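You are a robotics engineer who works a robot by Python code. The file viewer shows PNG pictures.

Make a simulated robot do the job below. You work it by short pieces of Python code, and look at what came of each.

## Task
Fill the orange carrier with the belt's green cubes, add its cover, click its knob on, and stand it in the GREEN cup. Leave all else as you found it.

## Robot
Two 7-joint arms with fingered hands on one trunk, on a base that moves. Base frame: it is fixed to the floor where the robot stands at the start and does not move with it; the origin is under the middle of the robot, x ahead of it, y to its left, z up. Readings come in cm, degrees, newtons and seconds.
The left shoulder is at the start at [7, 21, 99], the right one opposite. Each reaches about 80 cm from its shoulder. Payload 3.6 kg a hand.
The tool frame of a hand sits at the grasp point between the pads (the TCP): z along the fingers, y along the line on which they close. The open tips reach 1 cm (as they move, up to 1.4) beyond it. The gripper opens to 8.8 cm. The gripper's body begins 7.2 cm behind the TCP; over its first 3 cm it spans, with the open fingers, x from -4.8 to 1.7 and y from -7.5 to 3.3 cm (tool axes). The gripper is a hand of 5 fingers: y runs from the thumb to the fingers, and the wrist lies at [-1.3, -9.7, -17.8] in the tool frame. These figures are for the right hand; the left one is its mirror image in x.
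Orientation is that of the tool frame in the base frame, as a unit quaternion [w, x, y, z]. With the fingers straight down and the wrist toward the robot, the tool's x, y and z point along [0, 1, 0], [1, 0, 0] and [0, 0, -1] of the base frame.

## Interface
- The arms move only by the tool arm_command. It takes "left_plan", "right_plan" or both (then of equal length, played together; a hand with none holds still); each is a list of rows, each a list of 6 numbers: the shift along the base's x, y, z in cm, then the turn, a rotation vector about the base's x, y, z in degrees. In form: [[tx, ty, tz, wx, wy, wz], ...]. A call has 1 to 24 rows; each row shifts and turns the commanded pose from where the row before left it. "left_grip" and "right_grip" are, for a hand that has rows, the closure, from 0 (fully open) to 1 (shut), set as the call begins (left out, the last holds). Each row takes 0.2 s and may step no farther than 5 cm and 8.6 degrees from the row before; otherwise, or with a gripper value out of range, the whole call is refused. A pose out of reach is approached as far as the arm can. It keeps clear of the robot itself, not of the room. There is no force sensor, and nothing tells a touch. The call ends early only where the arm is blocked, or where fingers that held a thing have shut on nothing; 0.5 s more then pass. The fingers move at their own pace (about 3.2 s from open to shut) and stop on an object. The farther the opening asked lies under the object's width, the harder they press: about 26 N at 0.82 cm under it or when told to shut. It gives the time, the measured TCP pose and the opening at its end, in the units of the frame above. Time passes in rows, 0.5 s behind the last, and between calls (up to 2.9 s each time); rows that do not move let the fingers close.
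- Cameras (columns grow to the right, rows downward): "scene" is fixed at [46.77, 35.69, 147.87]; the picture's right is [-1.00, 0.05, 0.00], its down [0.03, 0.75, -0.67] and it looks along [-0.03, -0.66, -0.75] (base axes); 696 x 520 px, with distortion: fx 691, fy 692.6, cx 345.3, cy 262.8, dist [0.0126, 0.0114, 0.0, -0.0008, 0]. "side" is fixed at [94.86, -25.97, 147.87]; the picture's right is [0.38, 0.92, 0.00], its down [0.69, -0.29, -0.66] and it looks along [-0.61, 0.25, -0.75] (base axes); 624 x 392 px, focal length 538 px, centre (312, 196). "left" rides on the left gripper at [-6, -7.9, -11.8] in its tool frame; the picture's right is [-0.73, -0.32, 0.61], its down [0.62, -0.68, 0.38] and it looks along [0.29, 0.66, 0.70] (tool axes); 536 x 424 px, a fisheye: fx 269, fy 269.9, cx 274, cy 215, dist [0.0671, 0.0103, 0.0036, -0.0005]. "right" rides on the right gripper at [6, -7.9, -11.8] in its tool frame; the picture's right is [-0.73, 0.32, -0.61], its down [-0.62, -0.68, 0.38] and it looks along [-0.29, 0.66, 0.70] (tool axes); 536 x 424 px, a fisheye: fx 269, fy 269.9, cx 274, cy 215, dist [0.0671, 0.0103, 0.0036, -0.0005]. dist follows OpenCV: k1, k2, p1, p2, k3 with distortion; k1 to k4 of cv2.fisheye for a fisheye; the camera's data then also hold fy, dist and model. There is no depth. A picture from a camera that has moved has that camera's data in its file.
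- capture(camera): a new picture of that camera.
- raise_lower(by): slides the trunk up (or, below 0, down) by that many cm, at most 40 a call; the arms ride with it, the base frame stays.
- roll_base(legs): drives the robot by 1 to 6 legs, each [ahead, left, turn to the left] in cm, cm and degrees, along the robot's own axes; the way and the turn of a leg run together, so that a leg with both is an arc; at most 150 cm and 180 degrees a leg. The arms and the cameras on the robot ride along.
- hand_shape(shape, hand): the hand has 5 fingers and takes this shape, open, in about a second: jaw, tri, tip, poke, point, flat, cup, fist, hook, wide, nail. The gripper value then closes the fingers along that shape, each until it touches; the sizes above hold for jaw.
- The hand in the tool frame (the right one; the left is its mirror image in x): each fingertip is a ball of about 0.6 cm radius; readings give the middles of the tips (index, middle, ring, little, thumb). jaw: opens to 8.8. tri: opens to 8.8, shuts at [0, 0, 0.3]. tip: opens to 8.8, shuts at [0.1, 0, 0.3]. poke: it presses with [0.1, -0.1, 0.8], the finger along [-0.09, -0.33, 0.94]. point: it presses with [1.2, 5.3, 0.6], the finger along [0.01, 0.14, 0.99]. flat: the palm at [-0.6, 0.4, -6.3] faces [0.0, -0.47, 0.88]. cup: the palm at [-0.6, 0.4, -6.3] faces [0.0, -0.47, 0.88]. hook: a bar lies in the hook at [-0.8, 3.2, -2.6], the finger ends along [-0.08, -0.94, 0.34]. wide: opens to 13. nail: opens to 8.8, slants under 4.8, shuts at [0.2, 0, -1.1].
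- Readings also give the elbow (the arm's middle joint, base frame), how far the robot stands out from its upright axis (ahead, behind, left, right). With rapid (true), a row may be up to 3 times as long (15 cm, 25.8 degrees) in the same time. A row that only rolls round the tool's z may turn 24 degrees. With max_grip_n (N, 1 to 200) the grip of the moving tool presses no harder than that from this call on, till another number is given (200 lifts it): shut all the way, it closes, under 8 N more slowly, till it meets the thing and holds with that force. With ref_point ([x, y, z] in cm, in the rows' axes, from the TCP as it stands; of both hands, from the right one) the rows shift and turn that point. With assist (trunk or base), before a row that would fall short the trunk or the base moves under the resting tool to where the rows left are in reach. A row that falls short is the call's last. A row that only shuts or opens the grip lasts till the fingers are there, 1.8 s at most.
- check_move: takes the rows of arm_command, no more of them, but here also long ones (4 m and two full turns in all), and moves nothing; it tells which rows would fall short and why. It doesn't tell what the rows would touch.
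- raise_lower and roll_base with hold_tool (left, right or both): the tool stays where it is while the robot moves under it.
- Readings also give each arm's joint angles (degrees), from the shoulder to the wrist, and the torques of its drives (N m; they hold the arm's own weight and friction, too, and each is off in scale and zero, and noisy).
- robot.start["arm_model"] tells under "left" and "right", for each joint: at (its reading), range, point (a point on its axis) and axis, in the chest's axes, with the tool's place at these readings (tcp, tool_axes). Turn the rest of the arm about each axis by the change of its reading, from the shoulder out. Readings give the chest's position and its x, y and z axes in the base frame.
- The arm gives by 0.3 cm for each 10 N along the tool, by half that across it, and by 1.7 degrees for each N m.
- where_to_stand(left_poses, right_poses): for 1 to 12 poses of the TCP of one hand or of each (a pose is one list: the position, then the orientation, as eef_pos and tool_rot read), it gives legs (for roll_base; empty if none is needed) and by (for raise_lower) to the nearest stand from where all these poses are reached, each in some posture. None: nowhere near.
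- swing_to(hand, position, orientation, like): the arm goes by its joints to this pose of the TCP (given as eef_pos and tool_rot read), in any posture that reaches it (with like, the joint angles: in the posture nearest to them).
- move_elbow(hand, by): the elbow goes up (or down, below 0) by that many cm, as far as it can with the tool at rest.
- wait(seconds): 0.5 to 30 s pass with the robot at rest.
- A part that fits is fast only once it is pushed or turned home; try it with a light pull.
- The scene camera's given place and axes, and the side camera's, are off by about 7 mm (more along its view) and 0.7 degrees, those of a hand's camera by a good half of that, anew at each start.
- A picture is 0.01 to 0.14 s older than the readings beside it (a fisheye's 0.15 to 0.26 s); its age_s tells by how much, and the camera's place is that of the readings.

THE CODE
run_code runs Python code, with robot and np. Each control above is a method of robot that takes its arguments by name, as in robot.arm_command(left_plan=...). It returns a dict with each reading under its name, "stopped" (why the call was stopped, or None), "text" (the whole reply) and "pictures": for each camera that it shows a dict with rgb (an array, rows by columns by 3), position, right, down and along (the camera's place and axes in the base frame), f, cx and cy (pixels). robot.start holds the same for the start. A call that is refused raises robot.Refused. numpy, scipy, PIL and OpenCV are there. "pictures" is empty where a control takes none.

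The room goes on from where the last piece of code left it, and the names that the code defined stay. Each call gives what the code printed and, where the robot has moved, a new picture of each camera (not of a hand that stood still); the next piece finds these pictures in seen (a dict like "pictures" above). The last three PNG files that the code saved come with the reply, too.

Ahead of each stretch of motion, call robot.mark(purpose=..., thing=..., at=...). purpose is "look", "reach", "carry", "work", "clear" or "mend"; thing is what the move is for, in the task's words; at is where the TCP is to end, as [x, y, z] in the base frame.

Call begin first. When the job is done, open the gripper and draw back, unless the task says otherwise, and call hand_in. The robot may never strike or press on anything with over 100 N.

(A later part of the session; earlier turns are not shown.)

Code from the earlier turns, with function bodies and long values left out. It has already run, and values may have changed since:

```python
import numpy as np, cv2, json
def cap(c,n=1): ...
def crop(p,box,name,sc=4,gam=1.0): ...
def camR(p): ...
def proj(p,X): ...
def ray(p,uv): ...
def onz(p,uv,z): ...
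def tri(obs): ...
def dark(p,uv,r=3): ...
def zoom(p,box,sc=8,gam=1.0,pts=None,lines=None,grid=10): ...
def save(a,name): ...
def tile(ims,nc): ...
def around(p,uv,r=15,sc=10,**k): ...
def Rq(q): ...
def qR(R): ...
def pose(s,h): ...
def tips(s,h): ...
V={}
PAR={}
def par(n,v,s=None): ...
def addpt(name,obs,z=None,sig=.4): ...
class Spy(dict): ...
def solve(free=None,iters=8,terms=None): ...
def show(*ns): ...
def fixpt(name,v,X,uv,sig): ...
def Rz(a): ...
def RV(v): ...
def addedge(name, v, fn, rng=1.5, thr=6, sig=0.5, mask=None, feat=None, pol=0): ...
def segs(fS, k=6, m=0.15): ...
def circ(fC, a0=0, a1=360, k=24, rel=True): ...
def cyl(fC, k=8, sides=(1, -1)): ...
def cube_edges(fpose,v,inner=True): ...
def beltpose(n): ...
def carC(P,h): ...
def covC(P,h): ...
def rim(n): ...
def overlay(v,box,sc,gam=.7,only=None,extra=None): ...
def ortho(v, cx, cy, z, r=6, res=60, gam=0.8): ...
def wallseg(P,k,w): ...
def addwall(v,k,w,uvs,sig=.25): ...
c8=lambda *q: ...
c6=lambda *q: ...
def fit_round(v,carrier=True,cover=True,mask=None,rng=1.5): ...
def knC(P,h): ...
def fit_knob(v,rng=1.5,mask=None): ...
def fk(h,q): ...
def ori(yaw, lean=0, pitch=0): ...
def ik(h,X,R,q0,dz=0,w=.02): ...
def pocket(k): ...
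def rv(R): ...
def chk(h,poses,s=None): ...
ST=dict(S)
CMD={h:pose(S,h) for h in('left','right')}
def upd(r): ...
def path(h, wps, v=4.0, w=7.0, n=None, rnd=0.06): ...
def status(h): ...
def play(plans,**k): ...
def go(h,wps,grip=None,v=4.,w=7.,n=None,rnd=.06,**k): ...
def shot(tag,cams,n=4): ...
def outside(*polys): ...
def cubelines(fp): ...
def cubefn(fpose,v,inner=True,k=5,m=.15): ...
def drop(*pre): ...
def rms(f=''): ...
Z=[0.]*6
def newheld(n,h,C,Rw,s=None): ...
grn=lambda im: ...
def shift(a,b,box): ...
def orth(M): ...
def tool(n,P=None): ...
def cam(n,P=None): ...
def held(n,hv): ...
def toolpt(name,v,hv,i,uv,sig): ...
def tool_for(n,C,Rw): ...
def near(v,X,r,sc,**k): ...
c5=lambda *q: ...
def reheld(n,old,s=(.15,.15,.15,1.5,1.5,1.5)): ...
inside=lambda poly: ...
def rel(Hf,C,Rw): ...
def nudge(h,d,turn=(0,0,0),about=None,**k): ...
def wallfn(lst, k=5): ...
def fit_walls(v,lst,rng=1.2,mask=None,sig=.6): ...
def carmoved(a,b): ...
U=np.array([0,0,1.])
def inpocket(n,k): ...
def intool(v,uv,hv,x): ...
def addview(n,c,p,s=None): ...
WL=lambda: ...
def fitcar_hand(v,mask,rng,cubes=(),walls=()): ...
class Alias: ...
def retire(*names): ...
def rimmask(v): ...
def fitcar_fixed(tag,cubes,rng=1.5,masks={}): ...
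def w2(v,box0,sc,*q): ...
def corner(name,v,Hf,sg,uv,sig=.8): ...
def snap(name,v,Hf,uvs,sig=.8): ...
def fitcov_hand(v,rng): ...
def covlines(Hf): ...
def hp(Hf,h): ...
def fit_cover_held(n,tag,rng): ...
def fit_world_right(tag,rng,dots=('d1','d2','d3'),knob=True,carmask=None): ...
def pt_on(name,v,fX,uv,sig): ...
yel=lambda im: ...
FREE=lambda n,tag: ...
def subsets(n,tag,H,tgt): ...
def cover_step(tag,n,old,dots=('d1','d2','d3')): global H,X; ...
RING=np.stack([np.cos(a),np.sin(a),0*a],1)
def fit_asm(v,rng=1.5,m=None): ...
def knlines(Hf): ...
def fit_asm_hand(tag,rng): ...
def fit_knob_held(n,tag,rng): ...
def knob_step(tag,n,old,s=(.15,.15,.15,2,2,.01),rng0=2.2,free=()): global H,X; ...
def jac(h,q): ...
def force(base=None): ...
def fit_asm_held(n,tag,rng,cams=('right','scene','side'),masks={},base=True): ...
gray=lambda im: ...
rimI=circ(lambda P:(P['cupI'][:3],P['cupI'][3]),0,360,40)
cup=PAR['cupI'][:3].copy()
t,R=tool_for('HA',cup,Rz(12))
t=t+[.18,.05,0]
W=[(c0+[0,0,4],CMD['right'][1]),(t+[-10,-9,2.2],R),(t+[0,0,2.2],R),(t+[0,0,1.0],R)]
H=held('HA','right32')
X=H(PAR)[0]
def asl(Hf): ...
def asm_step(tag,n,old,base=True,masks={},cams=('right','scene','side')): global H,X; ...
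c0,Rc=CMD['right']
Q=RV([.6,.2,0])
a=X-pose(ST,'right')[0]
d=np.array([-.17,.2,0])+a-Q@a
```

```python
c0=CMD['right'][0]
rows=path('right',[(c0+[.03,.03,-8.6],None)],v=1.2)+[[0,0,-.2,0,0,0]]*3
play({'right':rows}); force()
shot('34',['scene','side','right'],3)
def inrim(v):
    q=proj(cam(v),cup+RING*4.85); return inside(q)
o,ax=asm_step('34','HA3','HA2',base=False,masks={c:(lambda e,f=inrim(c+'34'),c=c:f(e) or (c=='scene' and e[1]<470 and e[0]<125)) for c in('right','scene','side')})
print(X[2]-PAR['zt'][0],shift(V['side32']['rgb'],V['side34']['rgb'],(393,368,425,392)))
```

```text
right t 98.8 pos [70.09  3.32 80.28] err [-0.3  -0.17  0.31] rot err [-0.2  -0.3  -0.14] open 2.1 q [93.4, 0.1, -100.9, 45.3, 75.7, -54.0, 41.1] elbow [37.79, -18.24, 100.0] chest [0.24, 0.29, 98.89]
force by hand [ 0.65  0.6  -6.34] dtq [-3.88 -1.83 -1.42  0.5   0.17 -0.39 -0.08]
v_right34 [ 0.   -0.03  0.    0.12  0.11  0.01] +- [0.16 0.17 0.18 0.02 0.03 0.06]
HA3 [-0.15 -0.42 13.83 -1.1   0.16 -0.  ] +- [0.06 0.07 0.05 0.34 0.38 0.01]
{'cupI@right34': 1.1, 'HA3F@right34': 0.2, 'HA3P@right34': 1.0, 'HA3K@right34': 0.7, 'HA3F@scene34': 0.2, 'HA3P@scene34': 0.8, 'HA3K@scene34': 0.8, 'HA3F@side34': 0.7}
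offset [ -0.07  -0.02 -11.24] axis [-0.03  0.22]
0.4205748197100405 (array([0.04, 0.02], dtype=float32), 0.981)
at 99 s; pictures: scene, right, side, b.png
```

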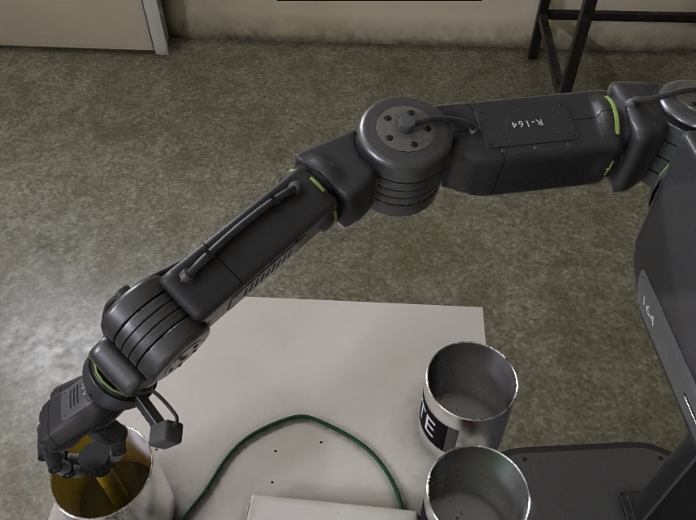

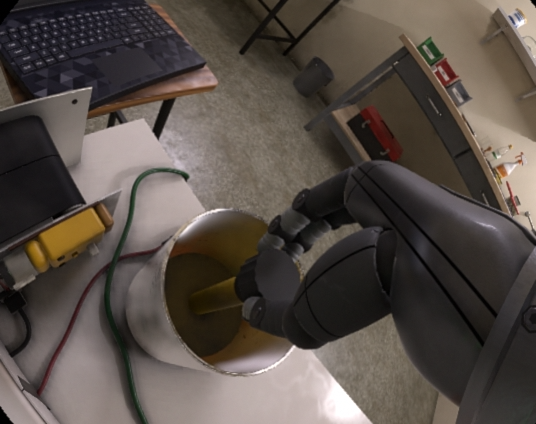

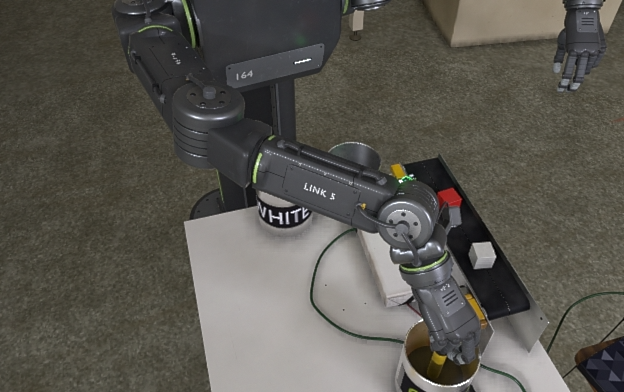

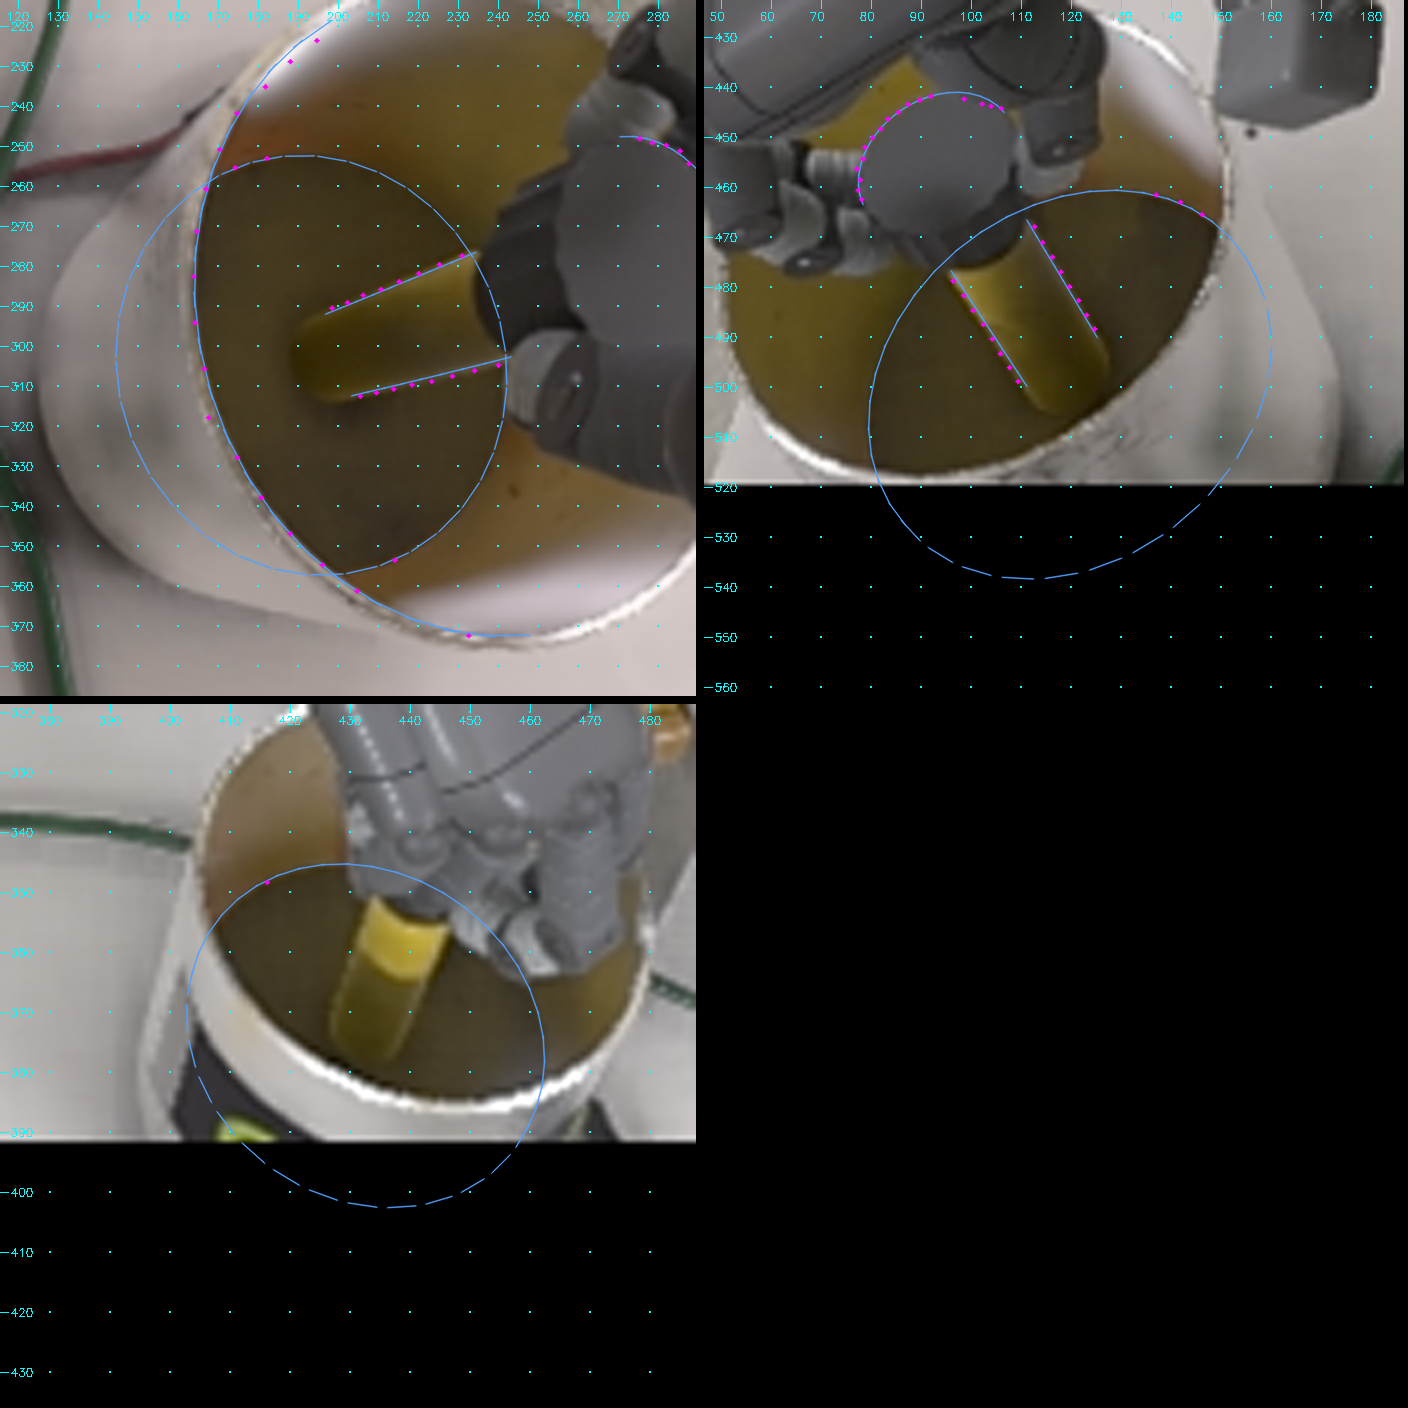

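```python
c0,Rc=CMD['right']
robot.mark(purpose='clear',thing='orange carrier',at=[52,-22,92])
play({'right':[Z]},right_grip=.48)
go('right',[(c0+[0,0,7],Rc),([52,-22,92],Rc)],v=3.2,rnd=.04,grip=0.)
shot('35',['scene','side','left','right'],4)
par('F',[*cup[:2],66.45,0,0],[1,1,1,3,3]); 
HF=lambda P:(P['F'][:3],RV([*P['F'][3:],0]))
par('kz',-.9,1.)
for it in range(3):
    for c in('scene','side'):
        v=c+'35'; m=inrim(v)
        addedge('FK',v,circ(lambda P:(hp(HF,lambda P:P['card'][3]+P['kz'][0]+P['knobd'][1])(P),P['knobd'][0],HF(P)[1]),90,270,20),2,thr=6)
        addedge('FP',v,cyl(lambda P:(hp(HF,lambda P:5)(P),hp(HF,lambda P:10.3)(P),P['covd'][2]),8),2,thr=5,mask=m)
        addedge('FB',v,circ(lambda P:(hp(HF,lambda P:P['hc'][0]+P['covd'][1])(P),P['covd'][2],HF(P)[1]),-70,70,9),2,thr=4,mask=m)
        addedge('FD',v,circ(lambda P:(hp(HF,lambda P:P['hc'][0]+P['covd'][1])(P),P['covd'][0],HF(P)[1]),90,270,24),2,thr=4,mask=m)
    solve(free=['F','kz'],terms=lambda k:k.endswith('35'))
show('F','kz'); print(PAR['F'][:3]-[*cup[:2],PAR['zt'][0]])
for n,b in[('red cube',(434,190,464,212)),('white cube',(466,240,498,270)),('WHITE cup',(252,152,318,235)),('RED cup',(320,140,384,212)),('GREEN cup',(393,368,425,392)),('box',(352,215,440,310))]:
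    print(n,shift(V['side0']['rgb'],V['side35']['rgb'],b))
save(tile([near('scene35',cup,60,6,gam=.6),near('side35',cup,51,7,gam=.6)],2),'b.png')
```

```text
right t 100.6 pos [70.12  3.43 80.01] err [-0.27 -0.06  0.04] rot err [-0.13 -0.21 -0.14] open 4.62 q [93.2, 0.1, -100.9, 45.3, 75.6, -53.8, 41.2] elbow [37.77, -18.22, 100.07] chest [0.29, 0.28, 98.88]
right t 104.6 pos [ 51.76 -22.07  91.97] err [-0.24 -0.07 -0.03] rot err [-0.07  0.04 -0.14] open 8.08 q [112.7, 62.1, -96.8, 115.1, 79.6, -69.6, 44.1] elbow [23.05, -46.78, 105.2] chest [0.26, 0.03, 98.99]
F [70.11  3.11 66.47 -0.01  0.01] +- [0.02 0.02 0.03 0.11 0.11]
kz [-0.99] +- [0.04]
[-0.02 -0.03  0.43]
red cube (array([0.09, 0.3 ], dtype=float32), 0.978)
white cube (array([0.09, 0.22], dtype=float32), 0.995)
WHITE cup (array([-0.02,  0.01], dtype=float32), 0.995)
RED cup (array([-0.11, -0.09], dtype=float32), 0.977)
GREEN cup (array([0.06, 0.49], dtype=float32), 0.93)
box (array([ 0.02, -0.01], dtype=float32), 1.0)
at 113 s; pictures: scene, right, side, b.png
```

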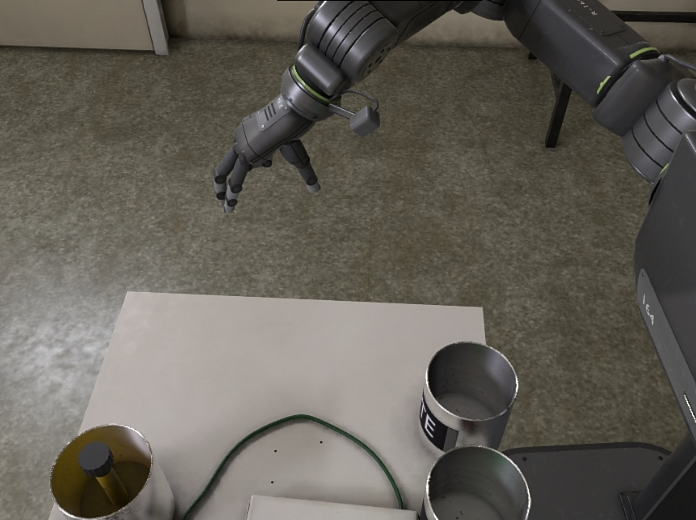

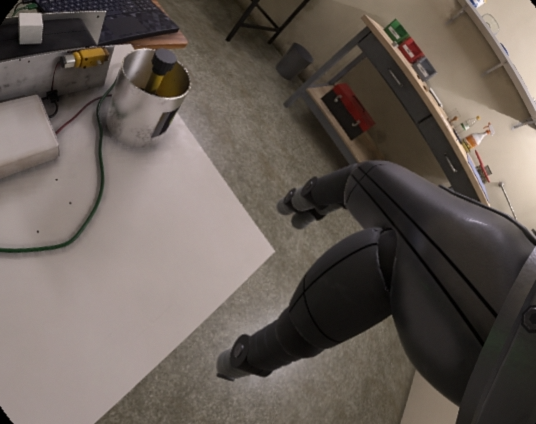

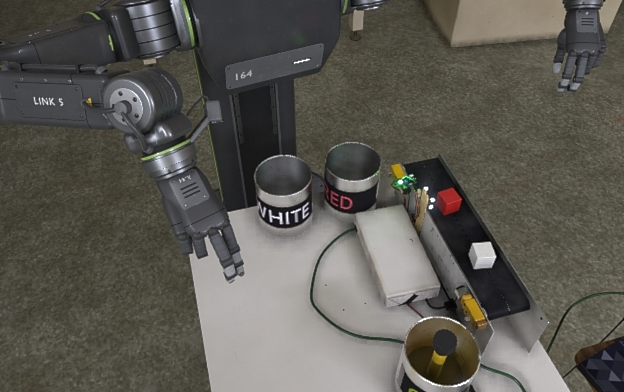

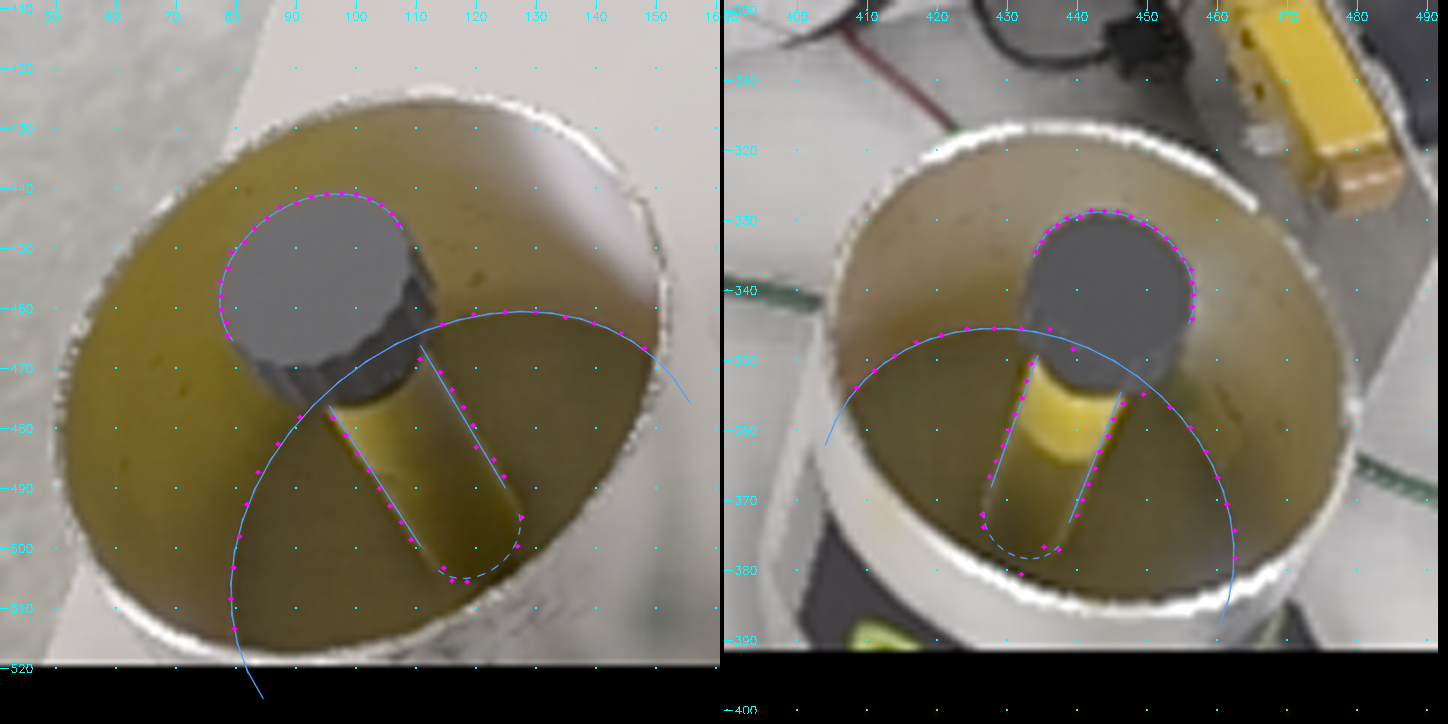

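```python
shot('36',['scene','side','left'],4)
print(shift(V['scene35']['rgb'],V['scene36']['rgb'],(70,436,132,510)),shift(V['side35']['rgb'],V['side36']['rgb'],(420,324,464,380)))
for c in('scene','side'):
    d=cv2.GaussianBlur(np.abs(V[c+'35']['rgb']-V[c+'36']['rgb']).mean(2),(0,0),1.5); print(c,d.max().round(1),np.unravel_index(d.argmax(),d.shape))
save(zoom(V['left36'],(270,0,536,190),4,.8,grid=0),'a.png')
```

```text
(array([0.01, 0.01], dtype=float32), 1.0) (array([-0.01,  0.  ], dtype=float32), 1.0)
scene 2.7 (np.int64(25), np.int64(342))
side 3.2 (np.int64(102), np.int64(89))
at 121 s; pictures: a.png
```

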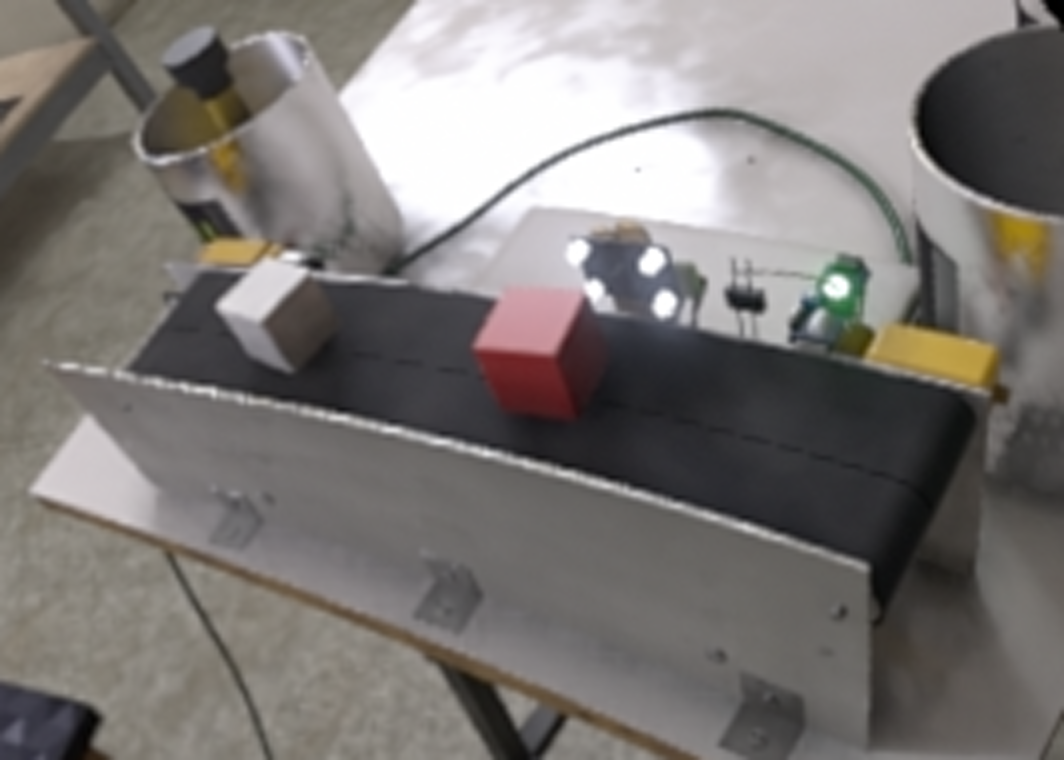

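Request:
hand_in()

```text
Handed in.
```

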